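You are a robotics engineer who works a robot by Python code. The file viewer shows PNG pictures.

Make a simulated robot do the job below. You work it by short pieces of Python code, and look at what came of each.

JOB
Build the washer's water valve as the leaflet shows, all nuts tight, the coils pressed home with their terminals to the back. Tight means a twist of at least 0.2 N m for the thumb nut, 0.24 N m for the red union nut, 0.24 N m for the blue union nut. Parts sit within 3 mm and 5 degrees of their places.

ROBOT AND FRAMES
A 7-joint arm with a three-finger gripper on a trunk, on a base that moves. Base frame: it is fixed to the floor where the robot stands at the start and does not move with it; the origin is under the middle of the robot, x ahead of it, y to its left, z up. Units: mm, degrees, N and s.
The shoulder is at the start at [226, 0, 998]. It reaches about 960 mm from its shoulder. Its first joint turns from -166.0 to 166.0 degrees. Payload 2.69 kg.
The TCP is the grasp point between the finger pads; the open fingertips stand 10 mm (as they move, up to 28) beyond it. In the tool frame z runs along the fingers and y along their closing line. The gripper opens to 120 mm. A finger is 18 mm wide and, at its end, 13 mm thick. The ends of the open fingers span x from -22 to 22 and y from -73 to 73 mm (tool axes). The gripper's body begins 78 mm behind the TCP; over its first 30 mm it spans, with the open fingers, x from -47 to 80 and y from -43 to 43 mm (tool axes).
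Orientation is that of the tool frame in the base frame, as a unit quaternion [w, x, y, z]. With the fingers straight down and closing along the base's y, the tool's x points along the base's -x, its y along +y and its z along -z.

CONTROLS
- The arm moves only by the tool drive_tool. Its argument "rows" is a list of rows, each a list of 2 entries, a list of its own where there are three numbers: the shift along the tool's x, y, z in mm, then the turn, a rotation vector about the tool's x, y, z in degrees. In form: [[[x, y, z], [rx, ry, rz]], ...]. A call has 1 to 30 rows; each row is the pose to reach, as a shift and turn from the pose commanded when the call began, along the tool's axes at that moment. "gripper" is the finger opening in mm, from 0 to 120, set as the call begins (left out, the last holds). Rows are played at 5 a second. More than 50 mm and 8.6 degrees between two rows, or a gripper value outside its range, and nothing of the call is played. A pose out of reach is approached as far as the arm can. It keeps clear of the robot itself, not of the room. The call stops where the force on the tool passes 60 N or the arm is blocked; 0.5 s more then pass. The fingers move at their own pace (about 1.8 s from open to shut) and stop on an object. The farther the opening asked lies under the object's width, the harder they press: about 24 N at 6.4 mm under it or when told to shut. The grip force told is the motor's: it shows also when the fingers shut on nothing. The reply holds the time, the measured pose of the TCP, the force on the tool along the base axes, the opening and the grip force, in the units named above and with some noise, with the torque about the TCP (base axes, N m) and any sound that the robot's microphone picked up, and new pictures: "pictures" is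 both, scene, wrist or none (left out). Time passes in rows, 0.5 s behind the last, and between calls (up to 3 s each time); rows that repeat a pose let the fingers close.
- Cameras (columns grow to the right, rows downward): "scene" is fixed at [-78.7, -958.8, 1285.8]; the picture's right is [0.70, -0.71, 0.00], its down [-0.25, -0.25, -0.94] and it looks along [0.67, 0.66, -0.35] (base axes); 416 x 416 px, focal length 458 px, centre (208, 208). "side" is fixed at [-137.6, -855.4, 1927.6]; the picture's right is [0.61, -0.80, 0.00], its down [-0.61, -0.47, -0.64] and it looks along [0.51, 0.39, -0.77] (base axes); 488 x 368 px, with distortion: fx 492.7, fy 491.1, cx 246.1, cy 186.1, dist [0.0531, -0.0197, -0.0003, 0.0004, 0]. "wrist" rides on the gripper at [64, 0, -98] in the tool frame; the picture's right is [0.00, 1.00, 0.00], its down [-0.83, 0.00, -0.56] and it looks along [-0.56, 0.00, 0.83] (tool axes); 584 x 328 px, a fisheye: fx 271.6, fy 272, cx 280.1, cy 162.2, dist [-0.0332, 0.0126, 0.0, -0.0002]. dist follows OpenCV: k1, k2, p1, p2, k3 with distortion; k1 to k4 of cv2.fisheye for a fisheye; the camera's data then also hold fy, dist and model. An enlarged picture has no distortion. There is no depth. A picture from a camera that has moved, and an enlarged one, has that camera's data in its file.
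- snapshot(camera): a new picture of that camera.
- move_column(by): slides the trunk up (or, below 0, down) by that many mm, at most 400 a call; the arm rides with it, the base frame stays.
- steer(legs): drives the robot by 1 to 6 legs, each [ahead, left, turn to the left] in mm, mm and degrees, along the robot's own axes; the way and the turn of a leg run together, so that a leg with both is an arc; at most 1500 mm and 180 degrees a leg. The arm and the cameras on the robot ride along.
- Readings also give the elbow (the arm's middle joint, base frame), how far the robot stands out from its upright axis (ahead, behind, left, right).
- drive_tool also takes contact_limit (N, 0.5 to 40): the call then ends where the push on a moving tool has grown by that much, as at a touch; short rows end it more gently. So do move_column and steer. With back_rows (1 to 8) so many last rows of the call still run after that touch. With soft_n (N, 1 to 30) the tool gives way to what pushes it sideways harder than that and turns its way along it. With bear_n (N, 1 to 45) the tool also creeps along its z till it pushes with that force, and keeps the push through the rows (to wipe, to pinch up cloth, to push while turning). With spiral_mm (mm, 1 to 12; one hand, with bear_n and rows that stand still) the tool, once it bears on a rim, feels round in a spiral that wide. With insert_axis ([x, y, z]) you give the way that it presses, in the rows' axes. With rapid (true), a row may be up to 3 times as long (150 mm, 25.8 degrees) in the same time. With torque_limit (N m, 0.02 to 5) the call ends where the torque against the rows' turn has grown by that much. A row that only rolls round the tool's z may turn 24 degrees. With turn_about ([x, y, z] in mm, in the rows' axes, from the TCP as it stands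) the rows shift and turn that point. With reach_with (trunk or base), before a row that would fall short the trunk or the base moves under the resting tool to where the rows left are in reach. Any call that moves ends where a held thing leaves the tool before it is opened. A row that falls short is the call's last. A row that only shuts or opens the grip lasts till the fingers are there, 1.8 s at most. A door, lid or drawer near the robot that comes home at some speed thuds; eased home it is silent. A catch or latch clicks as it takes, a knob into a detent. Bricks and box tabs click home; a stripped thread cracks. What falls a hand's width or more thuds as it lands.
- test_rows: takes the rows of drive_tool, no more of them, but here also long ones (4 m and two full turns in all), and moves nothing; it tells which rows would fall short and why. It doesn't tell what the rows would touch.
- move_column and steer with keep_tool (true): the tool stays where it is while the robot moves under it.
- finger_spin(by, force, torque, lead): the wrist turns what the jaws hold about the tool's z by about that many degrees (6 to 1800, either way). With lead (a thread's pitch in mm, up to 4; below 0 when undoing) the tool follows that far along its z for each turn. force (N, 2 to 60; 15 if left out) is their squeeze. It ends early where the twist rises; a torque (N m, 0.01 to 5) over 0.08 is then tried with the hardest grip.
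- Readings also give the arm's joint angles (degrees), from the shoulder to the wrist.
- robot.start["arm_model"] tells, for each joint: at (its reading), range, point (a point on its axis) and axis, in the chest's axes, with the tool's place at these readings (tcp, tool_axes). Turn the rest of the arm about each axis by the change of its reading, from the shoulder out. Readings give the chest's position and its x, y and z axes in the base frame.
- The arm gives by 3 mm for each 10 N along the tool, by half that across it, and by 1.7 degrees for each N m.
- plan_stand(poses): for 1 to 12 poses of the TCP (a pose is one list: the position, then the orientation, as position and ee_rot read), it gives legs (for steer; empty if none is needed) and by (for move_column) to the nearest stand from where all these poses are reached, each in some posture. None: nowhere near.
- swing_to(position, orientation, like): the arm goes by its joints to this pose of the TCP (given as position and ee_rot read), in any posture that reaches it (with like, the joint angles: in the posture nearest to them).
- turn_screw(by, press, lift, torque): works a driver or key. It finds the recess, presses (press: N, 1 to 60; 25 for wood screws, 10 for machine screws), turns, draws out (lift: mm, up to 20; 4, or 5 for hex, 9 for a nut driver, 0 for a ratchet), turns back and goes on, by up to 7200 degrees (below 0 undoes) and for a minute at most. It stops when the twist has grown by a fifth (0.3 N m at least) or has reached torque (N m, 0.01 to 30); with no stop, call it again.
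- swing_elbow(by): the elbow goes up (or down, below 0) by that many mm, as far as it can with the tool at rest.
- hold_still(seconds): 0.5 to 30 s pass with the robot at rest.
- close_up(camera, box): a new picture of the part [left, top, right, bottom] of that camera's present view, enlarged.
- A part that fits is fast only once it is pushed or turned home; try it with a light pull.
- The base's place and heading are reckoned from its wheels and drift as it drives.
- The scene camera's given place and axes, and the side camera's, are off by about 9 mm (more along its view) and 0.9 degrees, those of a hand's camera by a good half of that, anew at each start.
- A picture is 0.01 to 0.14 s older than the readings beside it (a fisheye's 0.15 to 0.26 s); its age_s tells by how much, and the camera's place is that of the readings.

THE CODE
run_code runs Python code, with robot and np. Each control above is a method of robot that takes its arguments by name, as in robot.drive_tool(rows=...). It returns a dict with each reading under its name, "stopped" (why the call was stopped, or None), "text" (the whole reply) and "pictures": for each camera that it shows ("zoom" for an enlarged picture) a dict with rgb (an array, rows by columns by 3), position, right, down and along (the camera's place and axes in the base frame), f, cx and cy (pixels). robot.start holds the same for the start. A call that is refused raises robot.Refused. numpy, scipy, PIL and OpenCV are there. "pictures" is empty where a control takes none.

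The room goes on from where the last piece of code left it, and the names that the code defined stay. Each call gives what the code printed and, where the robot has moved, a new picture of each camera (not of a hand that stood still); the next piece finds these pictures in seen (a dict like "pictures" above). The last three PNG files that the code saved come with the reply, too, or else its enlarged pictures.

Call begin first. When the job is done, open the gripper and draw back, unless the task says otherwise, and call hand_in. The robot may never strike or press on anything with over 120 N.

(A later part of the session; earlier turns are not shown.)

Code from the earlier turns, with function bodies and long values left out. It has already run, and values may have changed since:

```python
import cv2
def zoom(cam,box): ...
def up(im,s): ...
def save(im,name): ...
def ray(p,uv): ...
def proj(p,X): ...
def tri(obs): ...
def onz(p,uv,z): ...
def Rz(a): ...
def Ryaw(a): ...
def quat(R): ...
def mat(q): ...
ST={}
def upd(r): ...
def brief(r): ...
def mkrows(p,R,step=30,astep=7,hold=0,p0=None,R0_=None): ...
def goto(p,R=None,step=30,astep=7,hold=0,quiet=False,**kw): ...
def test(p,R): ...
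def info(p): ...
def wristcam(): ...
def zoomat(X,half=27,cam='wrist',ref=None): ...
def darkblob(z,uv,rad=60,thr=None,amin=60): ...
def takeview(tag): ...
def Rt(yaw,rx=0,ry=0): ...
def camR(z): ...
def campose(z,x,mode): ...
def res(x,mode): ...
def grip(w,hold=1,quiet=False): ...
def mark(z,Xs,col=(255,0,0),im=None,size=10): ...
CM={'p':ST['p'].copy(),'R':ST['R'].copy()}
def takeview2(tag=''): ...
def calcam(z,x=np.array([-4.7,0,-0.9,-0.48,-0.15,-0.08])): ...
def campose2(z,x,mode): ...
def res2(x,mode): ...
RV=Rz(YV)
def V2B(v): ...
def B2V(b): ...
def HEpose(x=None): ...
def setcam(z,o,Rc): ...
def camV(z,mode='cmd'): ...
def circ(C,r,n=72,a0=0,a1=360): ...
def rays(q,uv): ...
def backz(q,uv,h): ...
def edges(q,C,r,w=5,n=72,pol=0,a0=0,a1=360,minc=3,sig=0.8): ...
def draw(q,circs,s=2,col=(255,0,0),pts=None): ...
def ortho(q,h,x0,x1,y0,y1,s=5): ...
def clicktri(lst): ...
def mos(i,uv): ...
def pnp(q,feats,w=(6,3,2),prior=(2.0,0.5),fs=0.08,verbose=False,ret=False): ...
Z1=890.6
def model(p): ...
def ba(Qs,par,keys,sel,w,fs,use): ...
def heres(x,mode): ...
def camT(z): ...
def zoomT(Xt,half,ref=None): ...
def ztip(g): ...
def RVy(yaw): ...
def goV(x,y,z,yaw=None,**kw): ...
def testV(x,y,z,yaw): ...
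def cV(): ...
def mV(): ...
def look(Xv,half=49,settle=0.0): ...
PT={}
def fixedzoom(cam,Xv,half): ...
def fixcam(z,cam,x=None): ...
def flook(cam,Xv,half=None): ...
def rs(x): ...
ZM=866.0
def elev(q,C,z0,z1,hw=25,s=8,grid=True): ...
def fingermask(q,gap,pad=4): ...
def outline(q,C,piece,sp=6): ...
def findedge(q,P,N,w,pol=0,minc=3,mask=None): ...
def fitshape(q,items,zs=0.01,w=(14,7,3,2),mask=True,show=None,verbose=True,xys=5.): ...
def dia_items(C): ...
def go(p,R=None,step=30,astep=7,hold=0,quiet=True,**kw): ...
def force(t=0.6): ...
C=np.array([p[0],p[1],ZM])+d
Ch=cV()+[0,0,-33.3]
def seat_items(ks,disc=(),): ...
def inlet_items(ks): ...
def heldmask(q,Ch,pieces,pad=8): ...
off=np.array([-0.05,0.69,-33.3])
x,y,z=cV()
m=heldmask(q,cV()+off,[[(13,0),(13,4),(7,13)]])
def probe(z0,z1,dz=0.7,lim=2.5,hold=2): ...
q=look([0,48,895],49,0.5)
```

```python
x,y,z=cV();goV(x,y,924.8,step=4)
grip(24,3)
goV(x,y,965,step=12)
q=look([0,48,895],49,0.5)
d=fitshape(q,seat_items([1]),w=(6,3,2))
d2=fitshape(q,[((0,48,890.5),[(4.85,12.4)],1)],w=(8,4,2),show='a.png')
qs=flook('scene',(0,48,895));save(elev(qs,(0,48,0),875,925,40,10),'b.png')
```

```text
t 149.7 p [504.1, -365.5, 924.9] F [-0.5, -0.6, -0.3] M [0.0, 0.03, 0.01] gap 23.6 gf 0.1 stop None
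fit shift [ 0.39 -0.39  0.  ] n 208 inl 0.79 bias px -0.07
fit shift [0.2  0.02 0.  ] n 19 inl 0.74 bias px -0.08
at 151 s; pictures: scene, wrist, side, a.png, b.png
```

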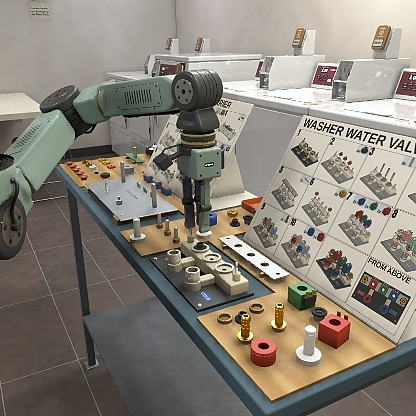

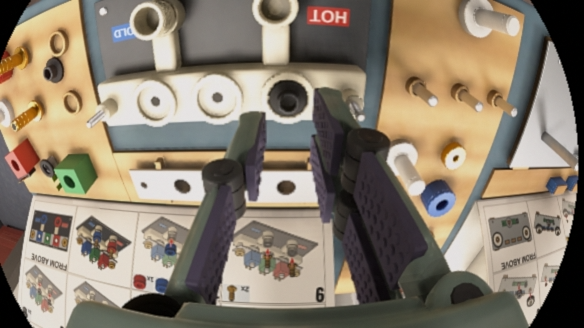

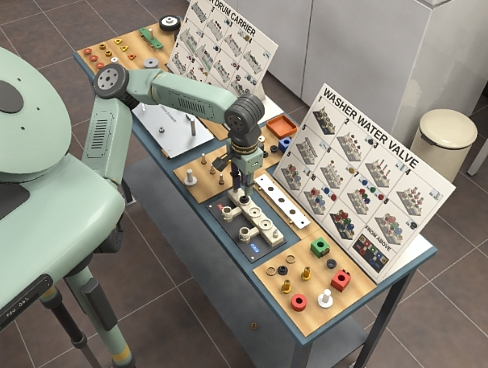

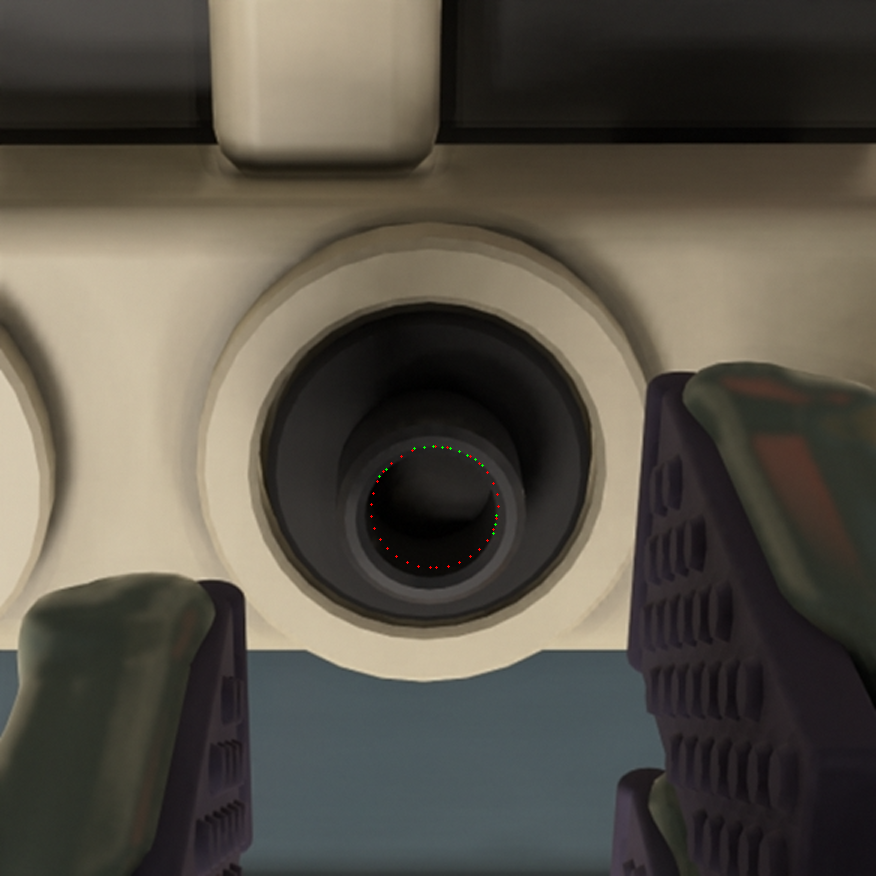

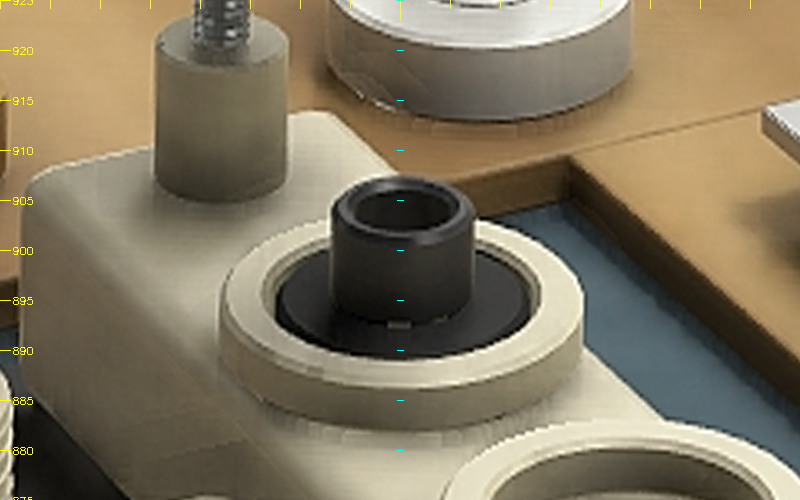

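```python
ZT=995
def rise(z=ZT,step=25):
    x,y,z0=cV()
    if z0<z: goV(x,y,z,step=step)
def RVtool(): return RV.T@CM['R']
def hover_fit(name,items_fn,zh,yaw,gap,zl,half=49,zb=ZM,show='a.png',**kw):
    p=PT[name];rise()
    goV(p[0],p[1],cV()[2],yaw,gripper=gap);goV(p[0],p[1],zh,yaw,step=15,contact_limit=6)
    q=look([p[0],p[1],zl],half,0.5);C=np.array([p[0],p[1],zb])
    d=fitshape(q,items_fn(C),show=show,**kw)
    return C+d,q
def pick_dia(name,yaw=0,zg=901.1):
    C,q=hover_fit(name,dia_items,920,yaw,26,872,zb=ZM+1.5)
    goV(C[0],C[1],zg,step=6,contact_limit=4);print('F',force())
    grip(8.5,3)
    goV(C[0],C[1],935,step=10)
    Ch=cV()+[0,0,-33.3];q=look(Ch+[0,0,6],49,0.5)
    d=fitshape(q,dia_items(Ch),show='b.png');brief(ST['r'])
    return RVtool().T@(Ch+d-cV())
offT=pick_dia('d2');print(offT)
```

```text
fit shift [-1.44 -0.18  0.  ] n 108 inl 0.95 bias px -0.24
F [-0.34  0.41  0.8 ]
t 160.8 p [689.8, -297.7, 901.0] F [-0.5, -0.1, -0.1] M [-0.02, 0.01, 0.0] gap 12.9 gf 11.8 stop None
fit shift [0.18 0.54 0.  ] n 52 inl 0.98 bias px -0.11
t 162.5 p [689.6, -298.0, 934.4] F [-0.5, 0.4, 0.4] M [0.0, 0.04, 0.0] gap 12.9 gf 12.9 stop None
[-0.18  0.54 33.3 ]
at 163 s; pictures: scene, wrist, side, a.png, b.png
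```

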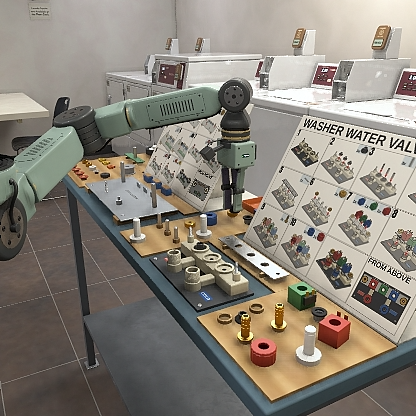

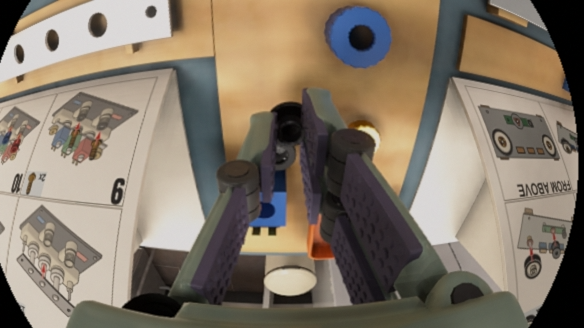

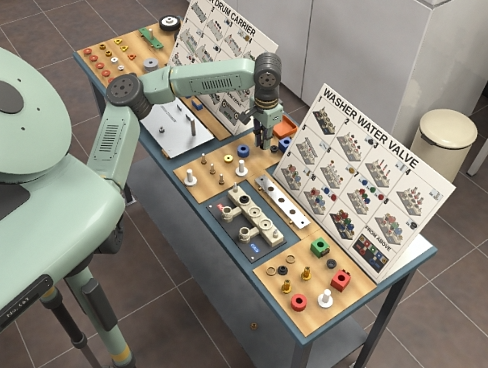

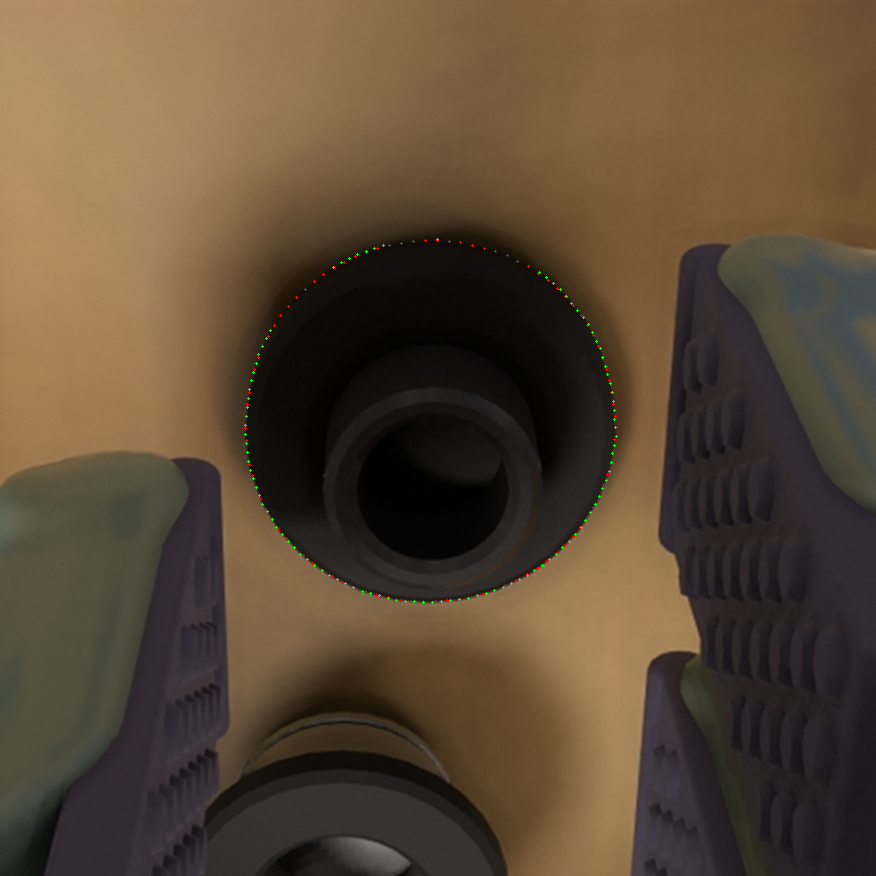

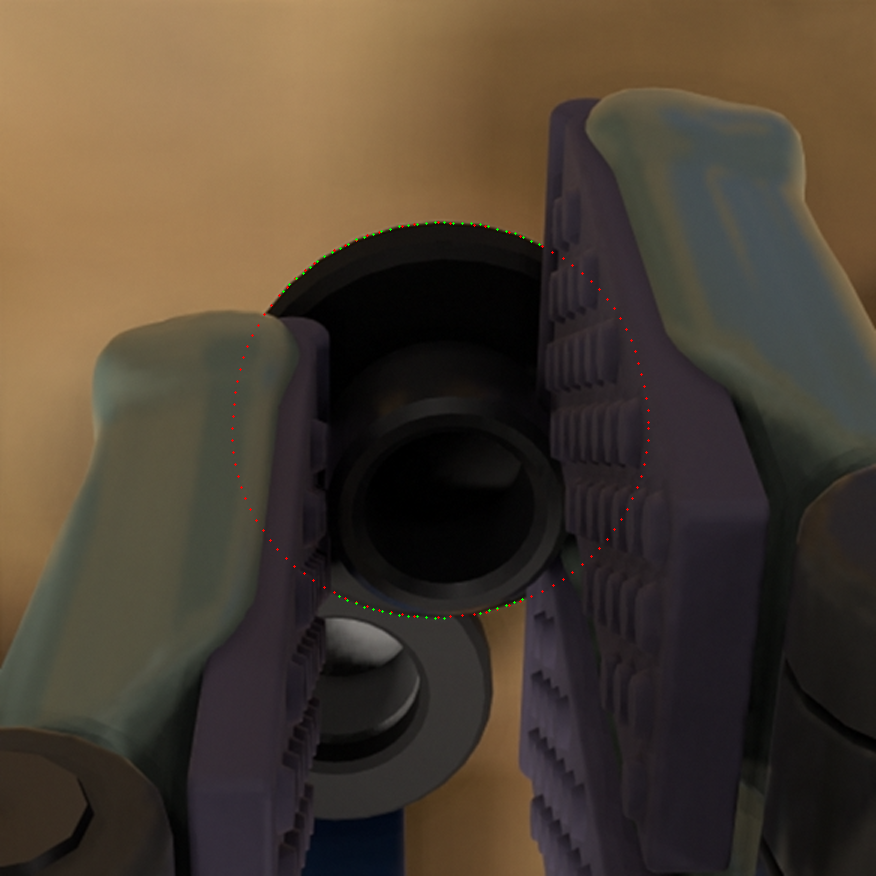

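```python
def offV(offT): return RVtool()@offT
def place_dia(k,offT,discs):
    rise();goV(0,48*k,ZT,0);o=offV(offT)
    goV(-o[0],48*k-o[1],940,step=15,contact_limit=6)
    q=look([-10,48*k,893],100,0.5)
    m=heldmask(q,cV()+o,[[(13,0),(13,4),(7,13)]])
    d=fitshape(q,seat_items([-1,0,1],discs)+inlet_items([1,-1]),mask=m,w=(6,3,2),show='a.png',zs=1)
    goV(d[0]-o[0],48*k+d[1]-o[1],930,step=6,contact_limit=5)
    z,F=probe(928,921,1.0)
    return z,F
z,F=place_dia(0,offT,[-1])
q=look([0,0,895],49,0.5);save(up(q['rgb'],1.5),'b.png')
```

```text
fit shift [ 0.34 -0.01 -0.56] n 328 inl 0.7 bias px 0.22
z 928.0 meas 927.0 F [ 0.4 -0.8 -1.1]
z 927.0 meas 927.5 F [ 1.6 -0.4 -1. ]
z 926.0 meas 925.9 F [ 0.3  0.9 -1.4]
z 925.0 meas 925.1 F [ 0.6 -0.2 -0.7]
z 924.0 meas 925.0 F [ 0.5 -1.2  4.1]
at 175 s; pictures: scene, wrist, side, a.png, b.png
```

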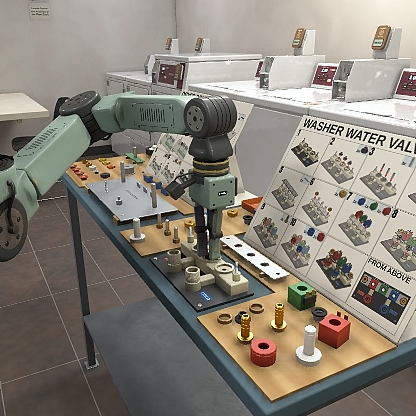

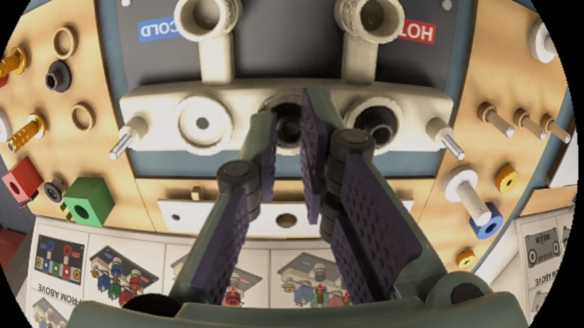

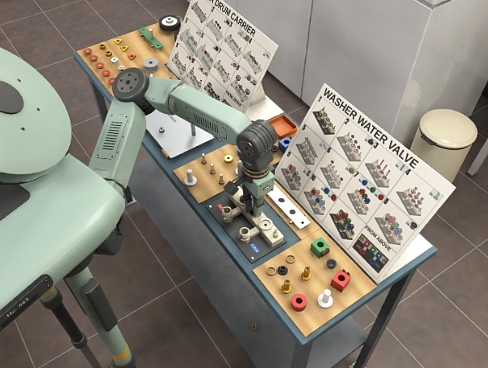

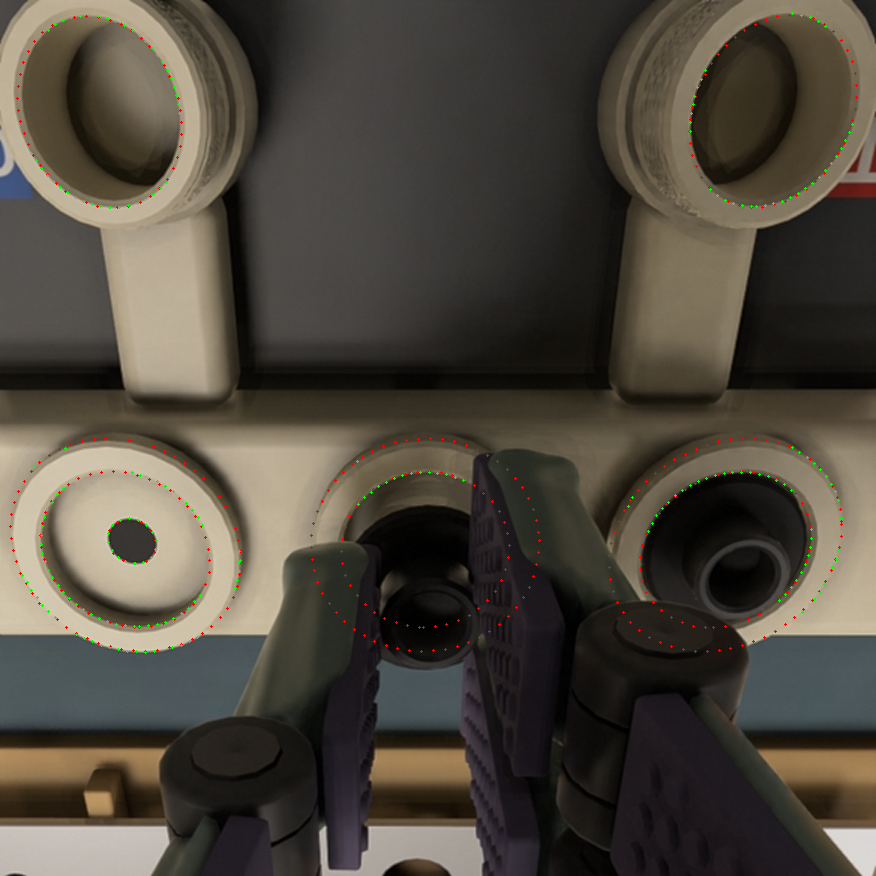

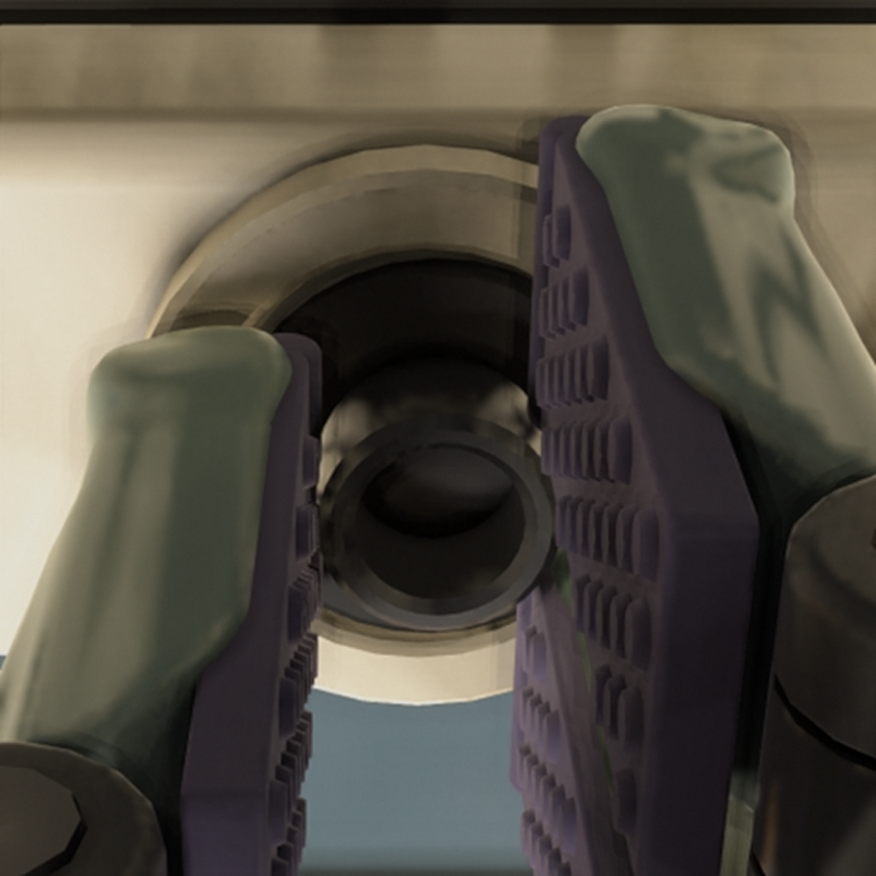

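```python
x,y,z=cV();goV(x,y,925,step=4);grip(24,3);goV(x,y,960,step=12)
rise();goV(-20,-100,ZT,90)
print(testV(-36,-169,920,175))
offT=pick_dia('d3',175);print(offT);print(ST['r']['joint angles'])
```

```text
t 176.3 p [489.3, -411.8, 923.8] F [0.2, 0.7, -0.6] M [-0.01, -0.02, -0.04] gap 24.3 gf 0.0 stop None
every row is in reach
fit shift [ 0.22 -0.11  0.  ] n 126 inl 0.99 bias px -0.28
F [ 0.03 -0.1  -0.2 ]
t 191.2 p [401.3, -560.0, 899.4] F [-0.5, 0.0, -0.4] M [0.02, -0.01, 0.0] gap 12.7 gf 12.5 stop None
fit shift [ 0.37 -0.81 -0.  ] n 53 inl 0.89 bias px 0.27
t 193.1 p [401.5, -560.4, 933.5] F [-0.3, 0.2, -0.9] M [0.01, 0.01, 0.05] gap 12.7 gf 11.1 stop None
[ 0.44  0.78 33.3 ]
[-2.9, 111.7, 78.4, 111.0, 65.6, 92.5, -87.6]
at 193 s; pictures: scene, wrist, side, a.png, b.png
```

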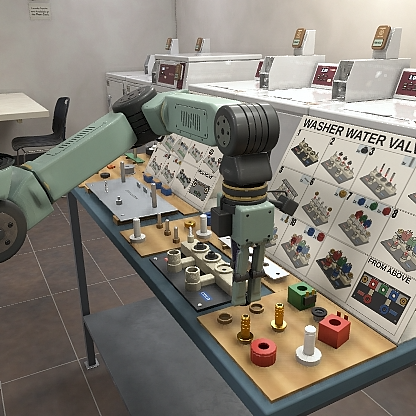

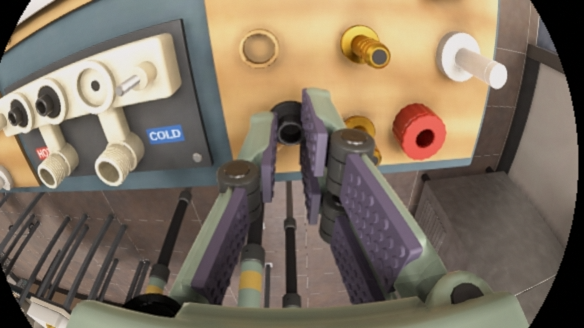

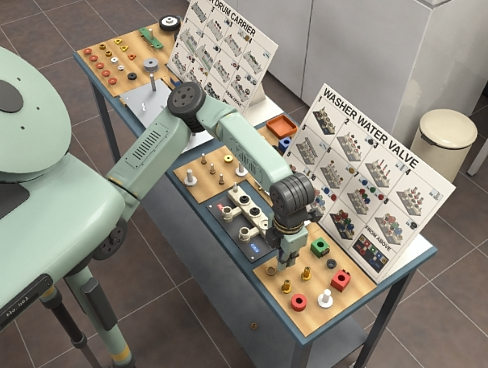

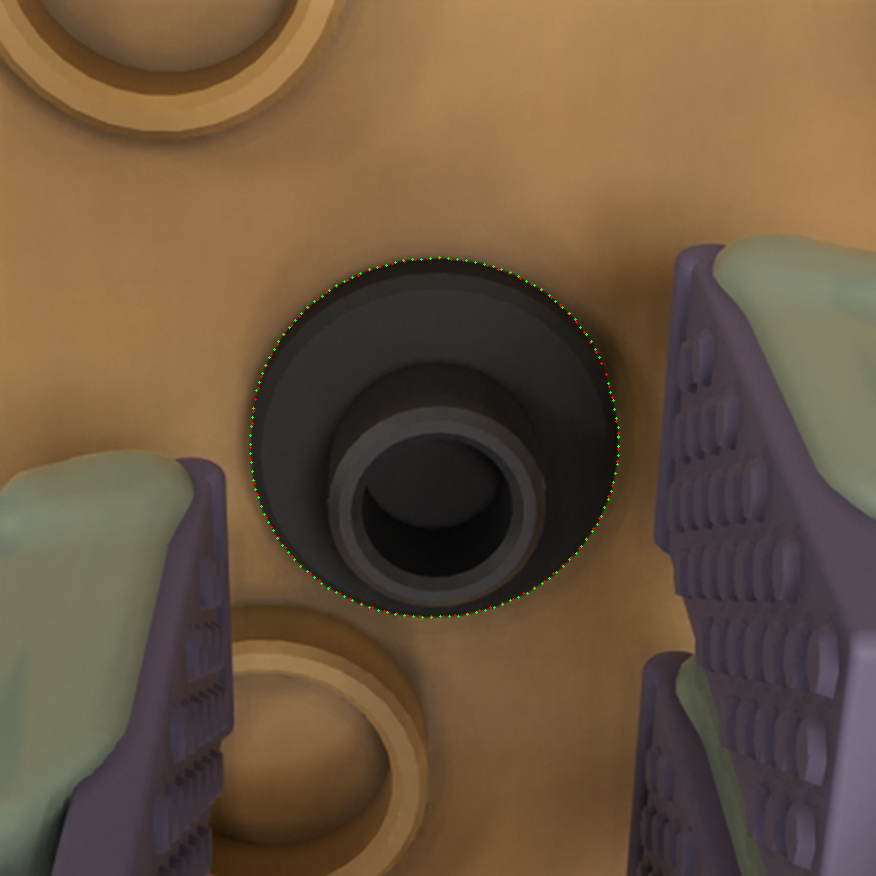

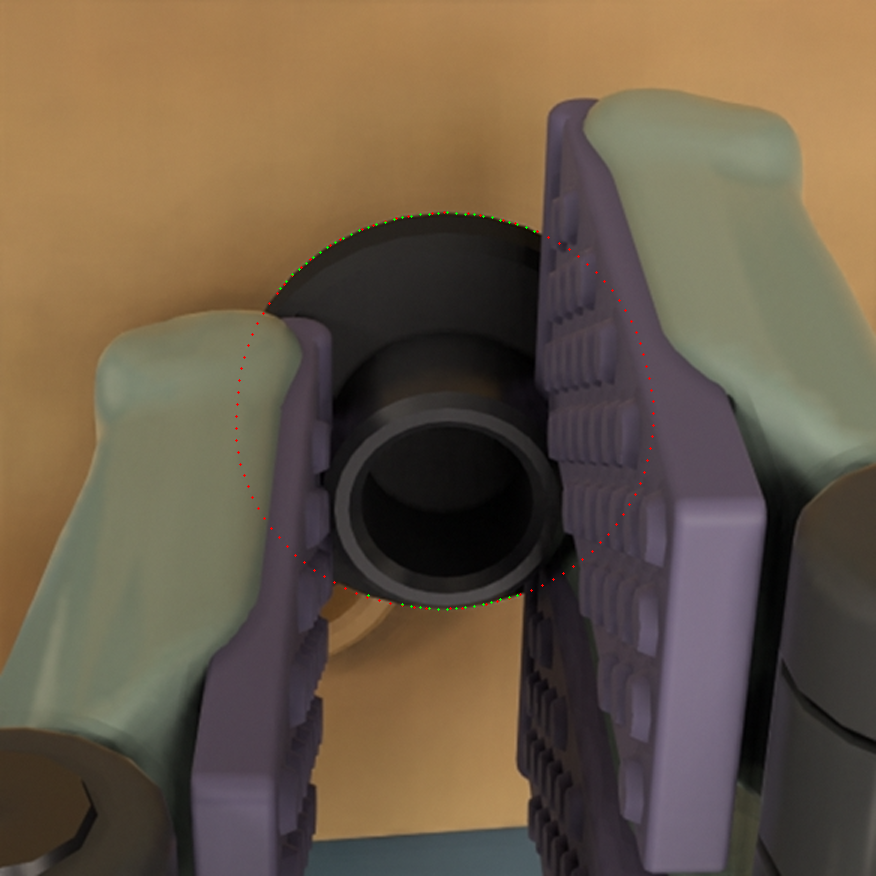

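```python
rise();goV(-20,-100,ZT,90)
offT=np.array([0.2,0.78,33.3])
z,F=place_dia(-1,offT,[])
q=look([0,-48,895],49,0.5);save(up(q['rgb'],1.5),'b.png')
```

```text
fit shift [ 1.25 -0.11  0.36] n 141 inl 0.77 bias px 0.19
z 928.0 meas 927.5 F [-0.9  1.1  1. ]
z 927.0 meas 926.4 F [-0.   0.4 -0.8]
z 926.0 meas 926.0 F [-0.9  0.1  0.3]
z 925.0 meas 924.2 F [0.6 0.3 2. ]
z 924.0 meas 924.1 F [0.7 0.5 2.6]
at 209 s; pictures: scene, wrist, side, a.png, b.png
```

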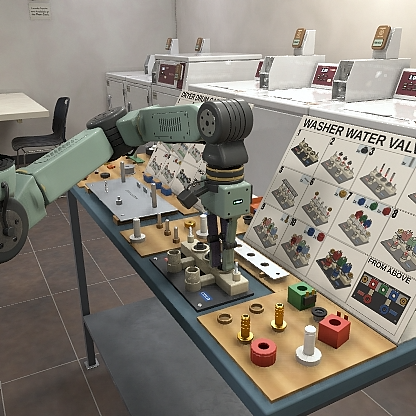

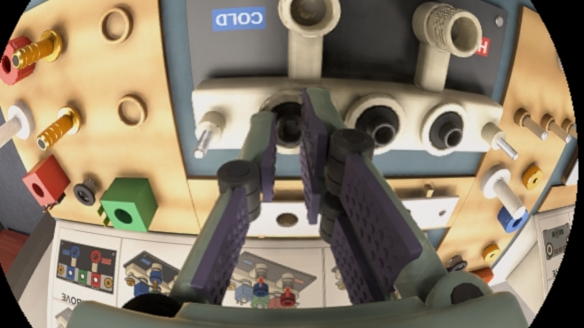

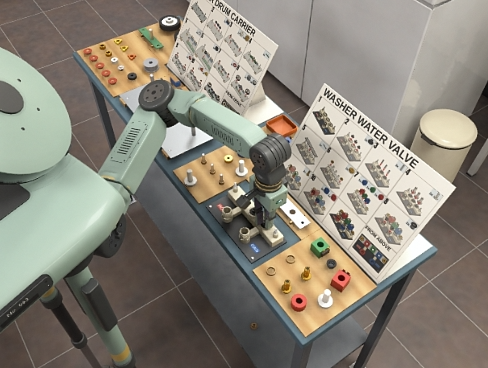

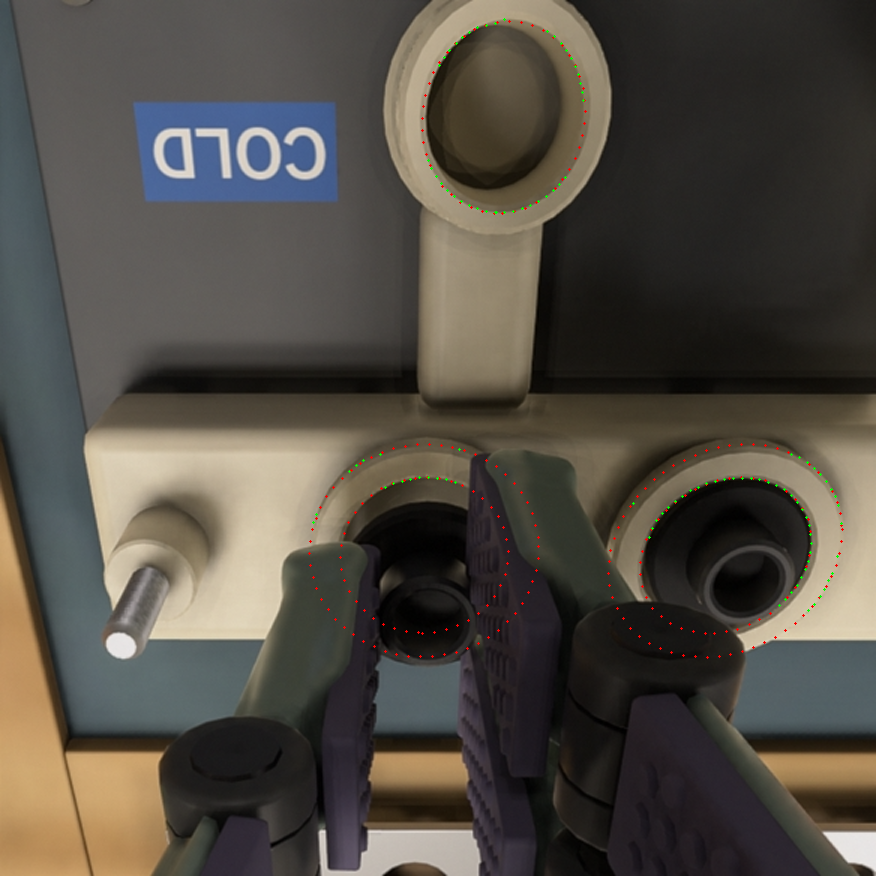

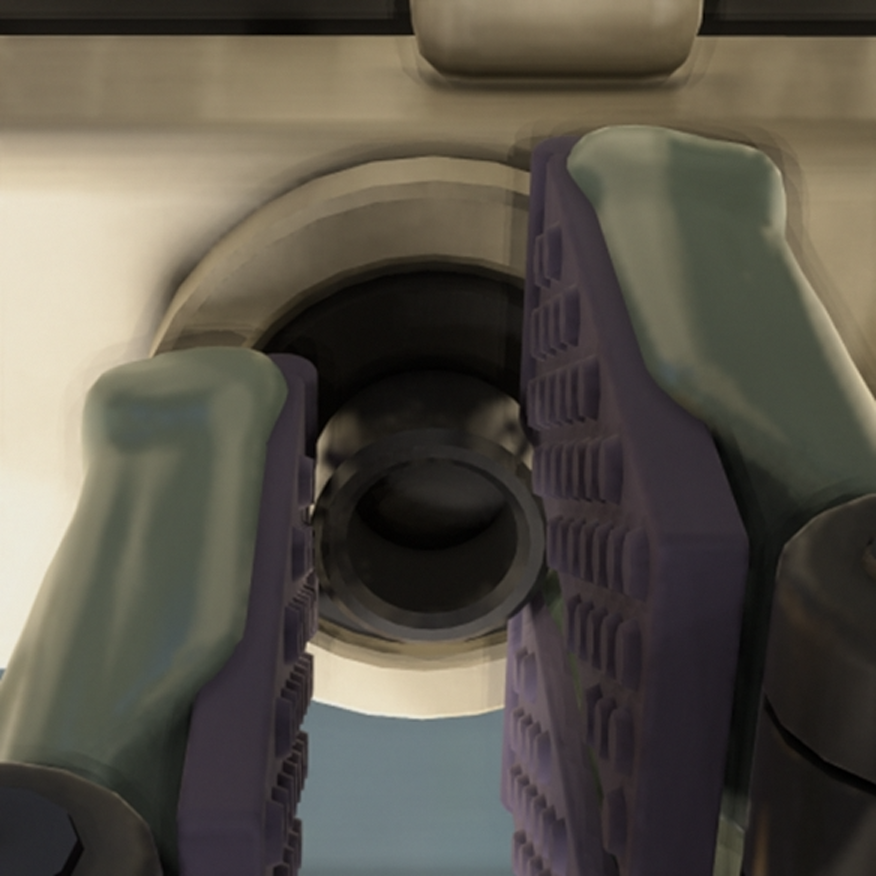

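```python
x,y,z=cV();goV(x,y,924.8,step=4);grip(24,3);goV(x,y,965,step=12)
goV(-10,0,985,0,gripper=100,hold=4)
q=look([0,0,895],85,0.5)
d=fitshape(q,seat_items([-1,0,1]),w=(6,3,2),zs=1)
for k in(-1,0,1):
    qq=look([0,48*k,897],49)
    a=fitshape(qq,seat_items([k]),w=(6,3,2),verbose=False);b=fitshape(qq,[((0,48*k,903.7),[(5.2,0)],1)],w=(8,4,2),verbose=False);print(k,a,b,b-a)
save(up(q['rgb'],1.5),'b.png')
def pl_items(C): return [(C,[(3.5,0),(4.5,1),(4.5,35),(3.5,36)],0)]
def pl_top(C): return [(C,[(4.5,35),(4.5,14)],0),(C,[(3.0,36)],0)]
p=PT['pl1'];rise();goV(p[0]+6.5,p[1],ZT,0,gripper=24);goV(p[0]+6.5,p[1],940,step=15,contact_limit=6)
q=look([p[0],p[1],888],49,0.5);C=np.array([p[0],p[1],ZM+1])
d=fitshape(q,pl_items(C),show='a.png',w=(8,4,2))
```

```text
t 210.5 p [476.1, -458.0, 923.0] F [0.2, -0.3, -0.3] M [0.0, -0.01, 0.01] gap 23.8 gf 0.1 stop None
fit shift [ 1.03 -0.2   0.71] n 340 inl 0.79 bias px 0.33
-1 [ 0.15 -0.23  0.  ] [ 1.42 -0.62 -0.  ] [ 1.27 -0.39 -0.  ]
0 [ 0.3  -0.26  0.  ] [1.   0.39 0.  ] [0.7  0.64 0.  ]
1 [1.25 0.15 0.  ] [ 1.14  0.3  -0.  ] [-0.11  0.16 -0.  ]
fit shift [ 0.6  0.5 -0. ] n 49 inl 0.9 bias px 0.14
at 219 s; pictures: scene, wrist, side, b.png, a.png
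```

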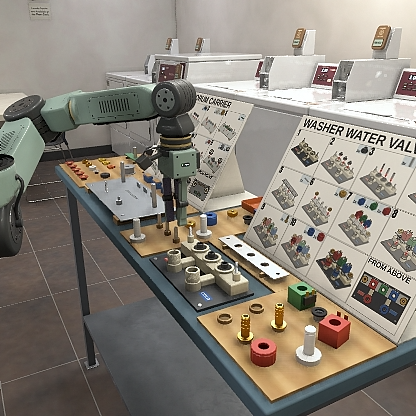

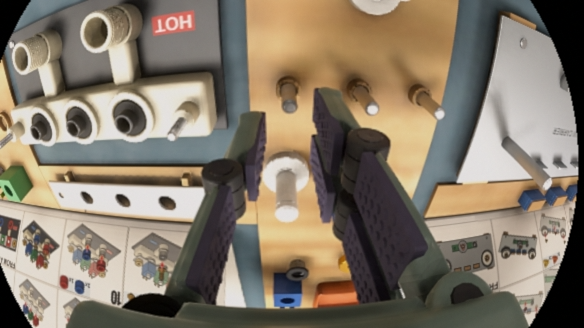

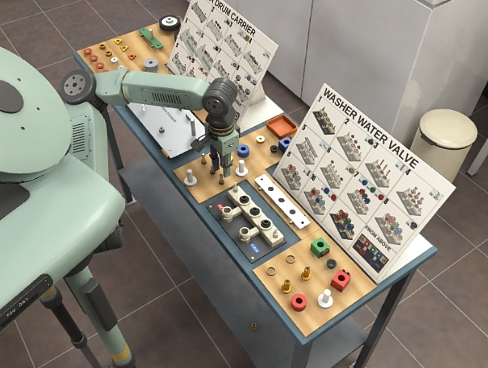

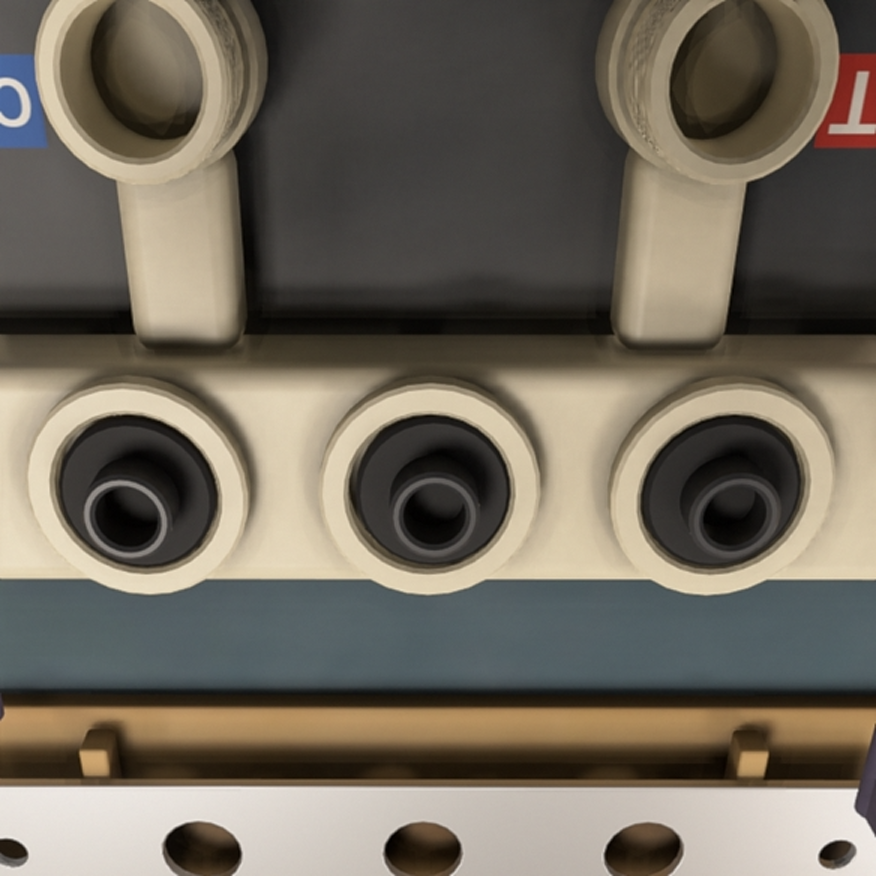

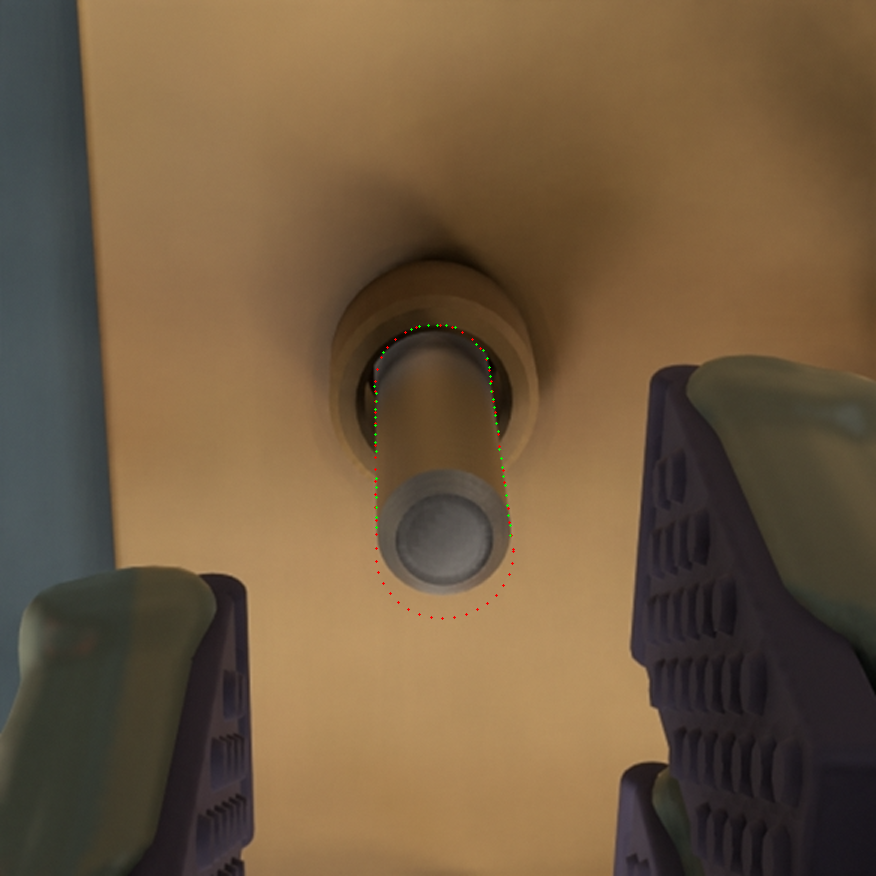

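```python
print(ST['r']['elbow'],ST['r']['joint angles'])
def pl_topitems(C): return [(C,[(3.1,35.5)],-1 if False else 0),(C,[(4.5,34.2),(4.5,33.0),(3.1,35.5)],0)]
C0=C+[-0.8,0.5,0]
d=fitshape(q,pl_topitems(C0),show='a.png',w=(8,4,2));print(C0+d)
print(C0+fitshape(q,[(C0,[(3.1,35.5)],0)],w=(6,3,2)))
print(C0+fitshape(q,[(C0,[(5.5,9.5)],1)],w=(6,3,2)))
```

```text
[397.6, 57.2, 1108.7] [-53.2, 106.0, 70.0, 120.8, 66.0, 98.2, 126.0]
fit shift [ 0.08 -0.08 -0.  ] n 62 inl 0.66 bias px 0.03
[ -5.97 151.48 867.  ]
fit shift [ 0.17 -0.12  0.  ] n 32 inl 0.59 bias px -0.64
[ -5.88 151.43 867.  ]
fit shift [-0.27 -0.1   0.  ] n 20 inl 0.75 bias px -0.14
[ -6.32 151.46 867.  ]
at 219 s; pictures: a.png
```

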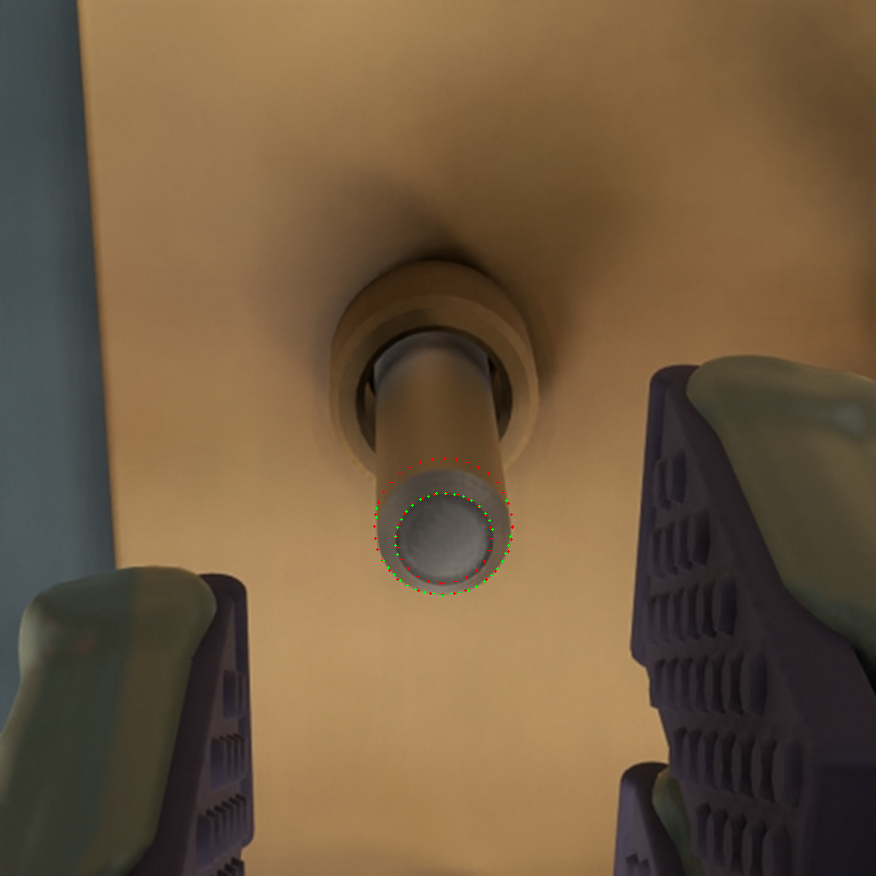

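```python
C=C0+d
goV(C[0]+6.4,C[1],911,step=8,contact_limit=4);print(force())
grip(5.5,3)
goV(C[0]+6.4,C[1],945,step=6);brief(ST['r'])
Ch=cV()+[-6.4,0,-44];q=look(Ch+[0,0,18],49,0.5)
d=fitshape(q,[(Ch,[(3.1,0),(4.5,1.3),(4.5,34.2),(3.1,35.5)],0)],show='a.png',w=(8,4,2),mask=None)
qs=flook('scene',Ch+[0,0,18]);qd=flook('side',Ch+[0,0,18])
save(np.hstack([elev(qs,Ch,Ch[2]-10,Ch[2]+45,25,10),elev(qd,Ch,Ch[2]-10,Ch[2]+45,25,10)]),'b.png')
```

```text
[-0.18  0.57  0.1 ]
t 222.3 p [537.3, -266.8, 909.0] F [-0.2, 0.0, -0.7] M [-0.02, -0.03, 0.01] gap 8.6 gf 17.6 stop None
t 223.9 p [538.1, -267.5, 943.8] F [0.5, -1.6, -0.9] M [0.01, 0.03, 0.02] gap 8.6 gf 17.4 stop None
fit shift [0.   0.09 0.  ] n 60 inl 0.8 bias px -0.09
at 224 s; pictures: scene, wrist, side, a.png, b.png
```

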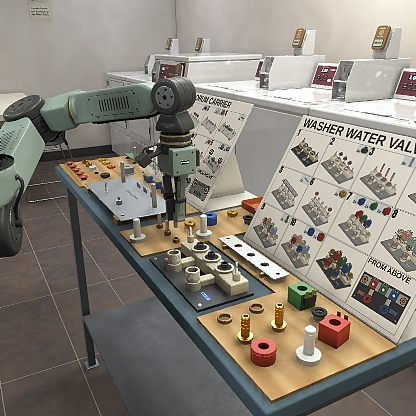

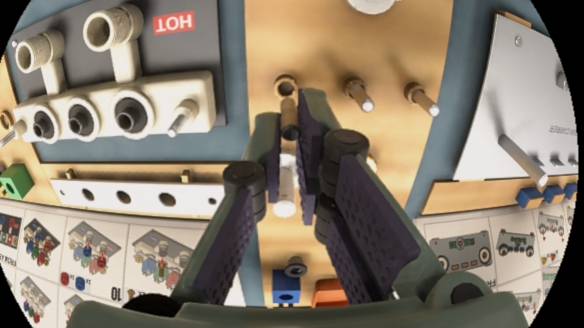

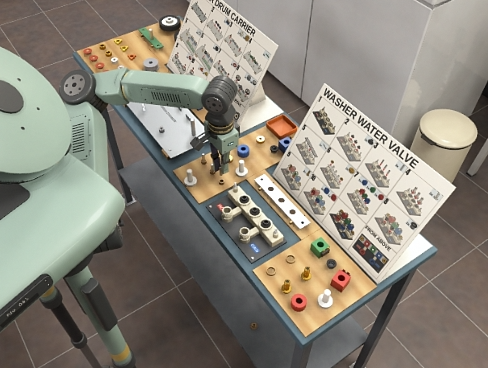

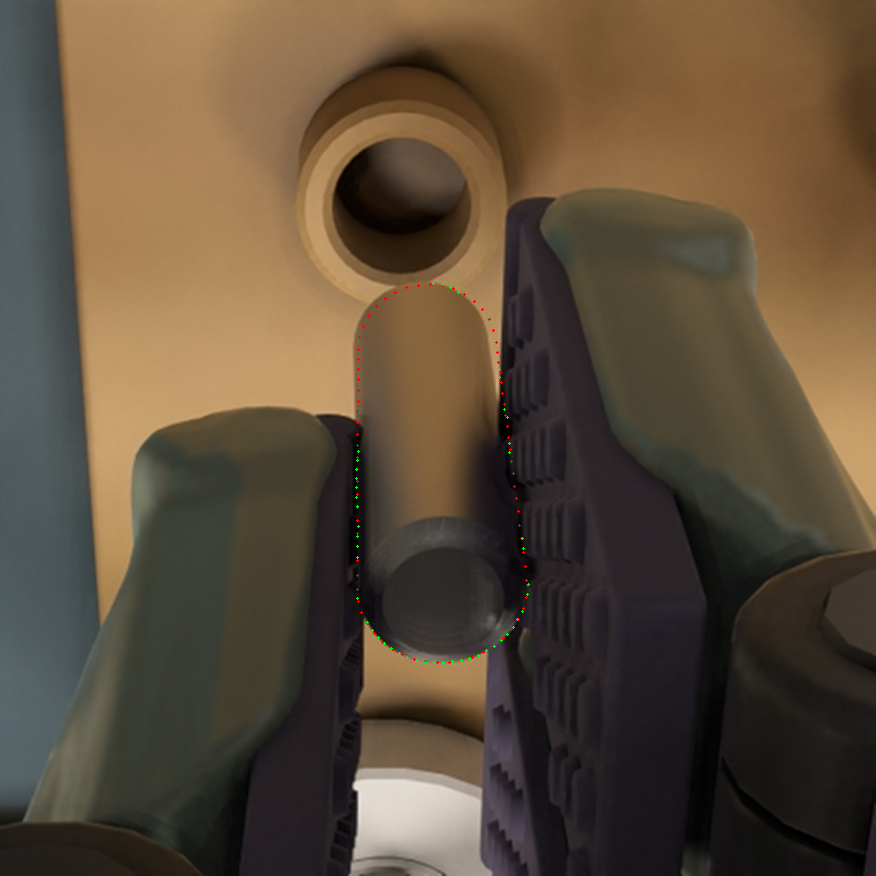

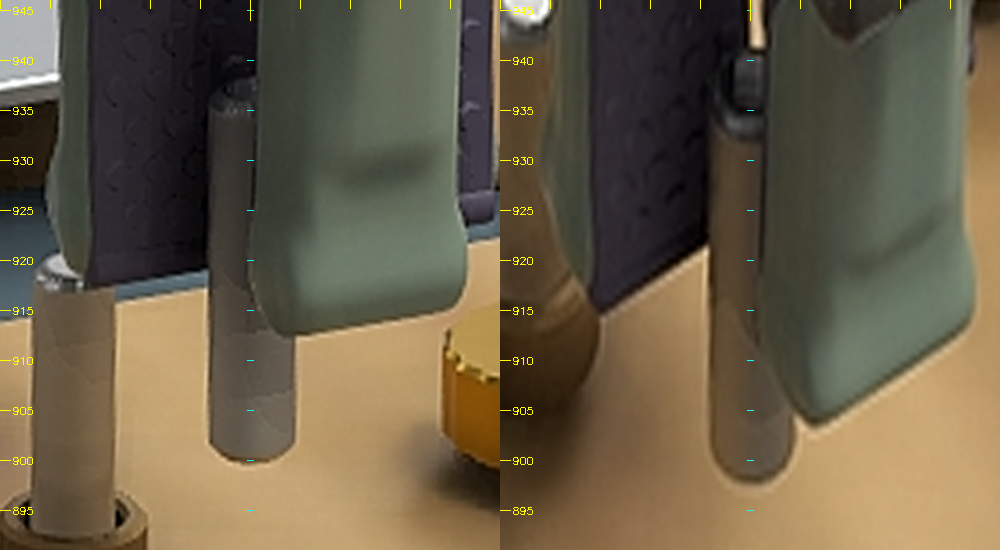

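```python
def boss_items(k,C=None): 
    C=(0,48*k,0) if C is None else C
    return [(C,[(5.15,903.6)],1),(C,[(6.35,904.2)],-1)]
def place_pl(k,offT):
    rise();o=offV(offT);goV(-o[0],48*k-o[1],ZT,0);o=offV(offT)
    goV(-o[0],48*k-o[1],975,step=15,contact_limit=6)
    q=look([0,48*k,900],49,0.5)
    m=heldmask(q,cV()+o,[[(4.5,0),(4.5,36)]],pad=3)
    ds=fitshape(q,seat_items([k]),mask=m,w=(10,5,3,2))
    d=ds+fitshape(q,boss_items(k,(ds[0],48*k+ds[1],0)),mask=m,w=(8,4,2),show='a.png')
    print('seat',ds,'boss',d)
    return q,ds,d,o
offT=np.array([6.4,-0.1,44.])
q,ds,d,o=place_pl(1,offT)
```

```text
fit shift [ 1.15 -0.55 -0.  ] n 173 inl 0.83 bias px 0.2
fit shift [-0.09 -0.07 -0.  ] n 52 inl 0.67 bias px 0.03
seat [ 1.15 -0.55 -0.  ] boss [ 1.06 -0.61 -0.  ]
at 228 s; pictures: scene, wrist, side, a.png
```

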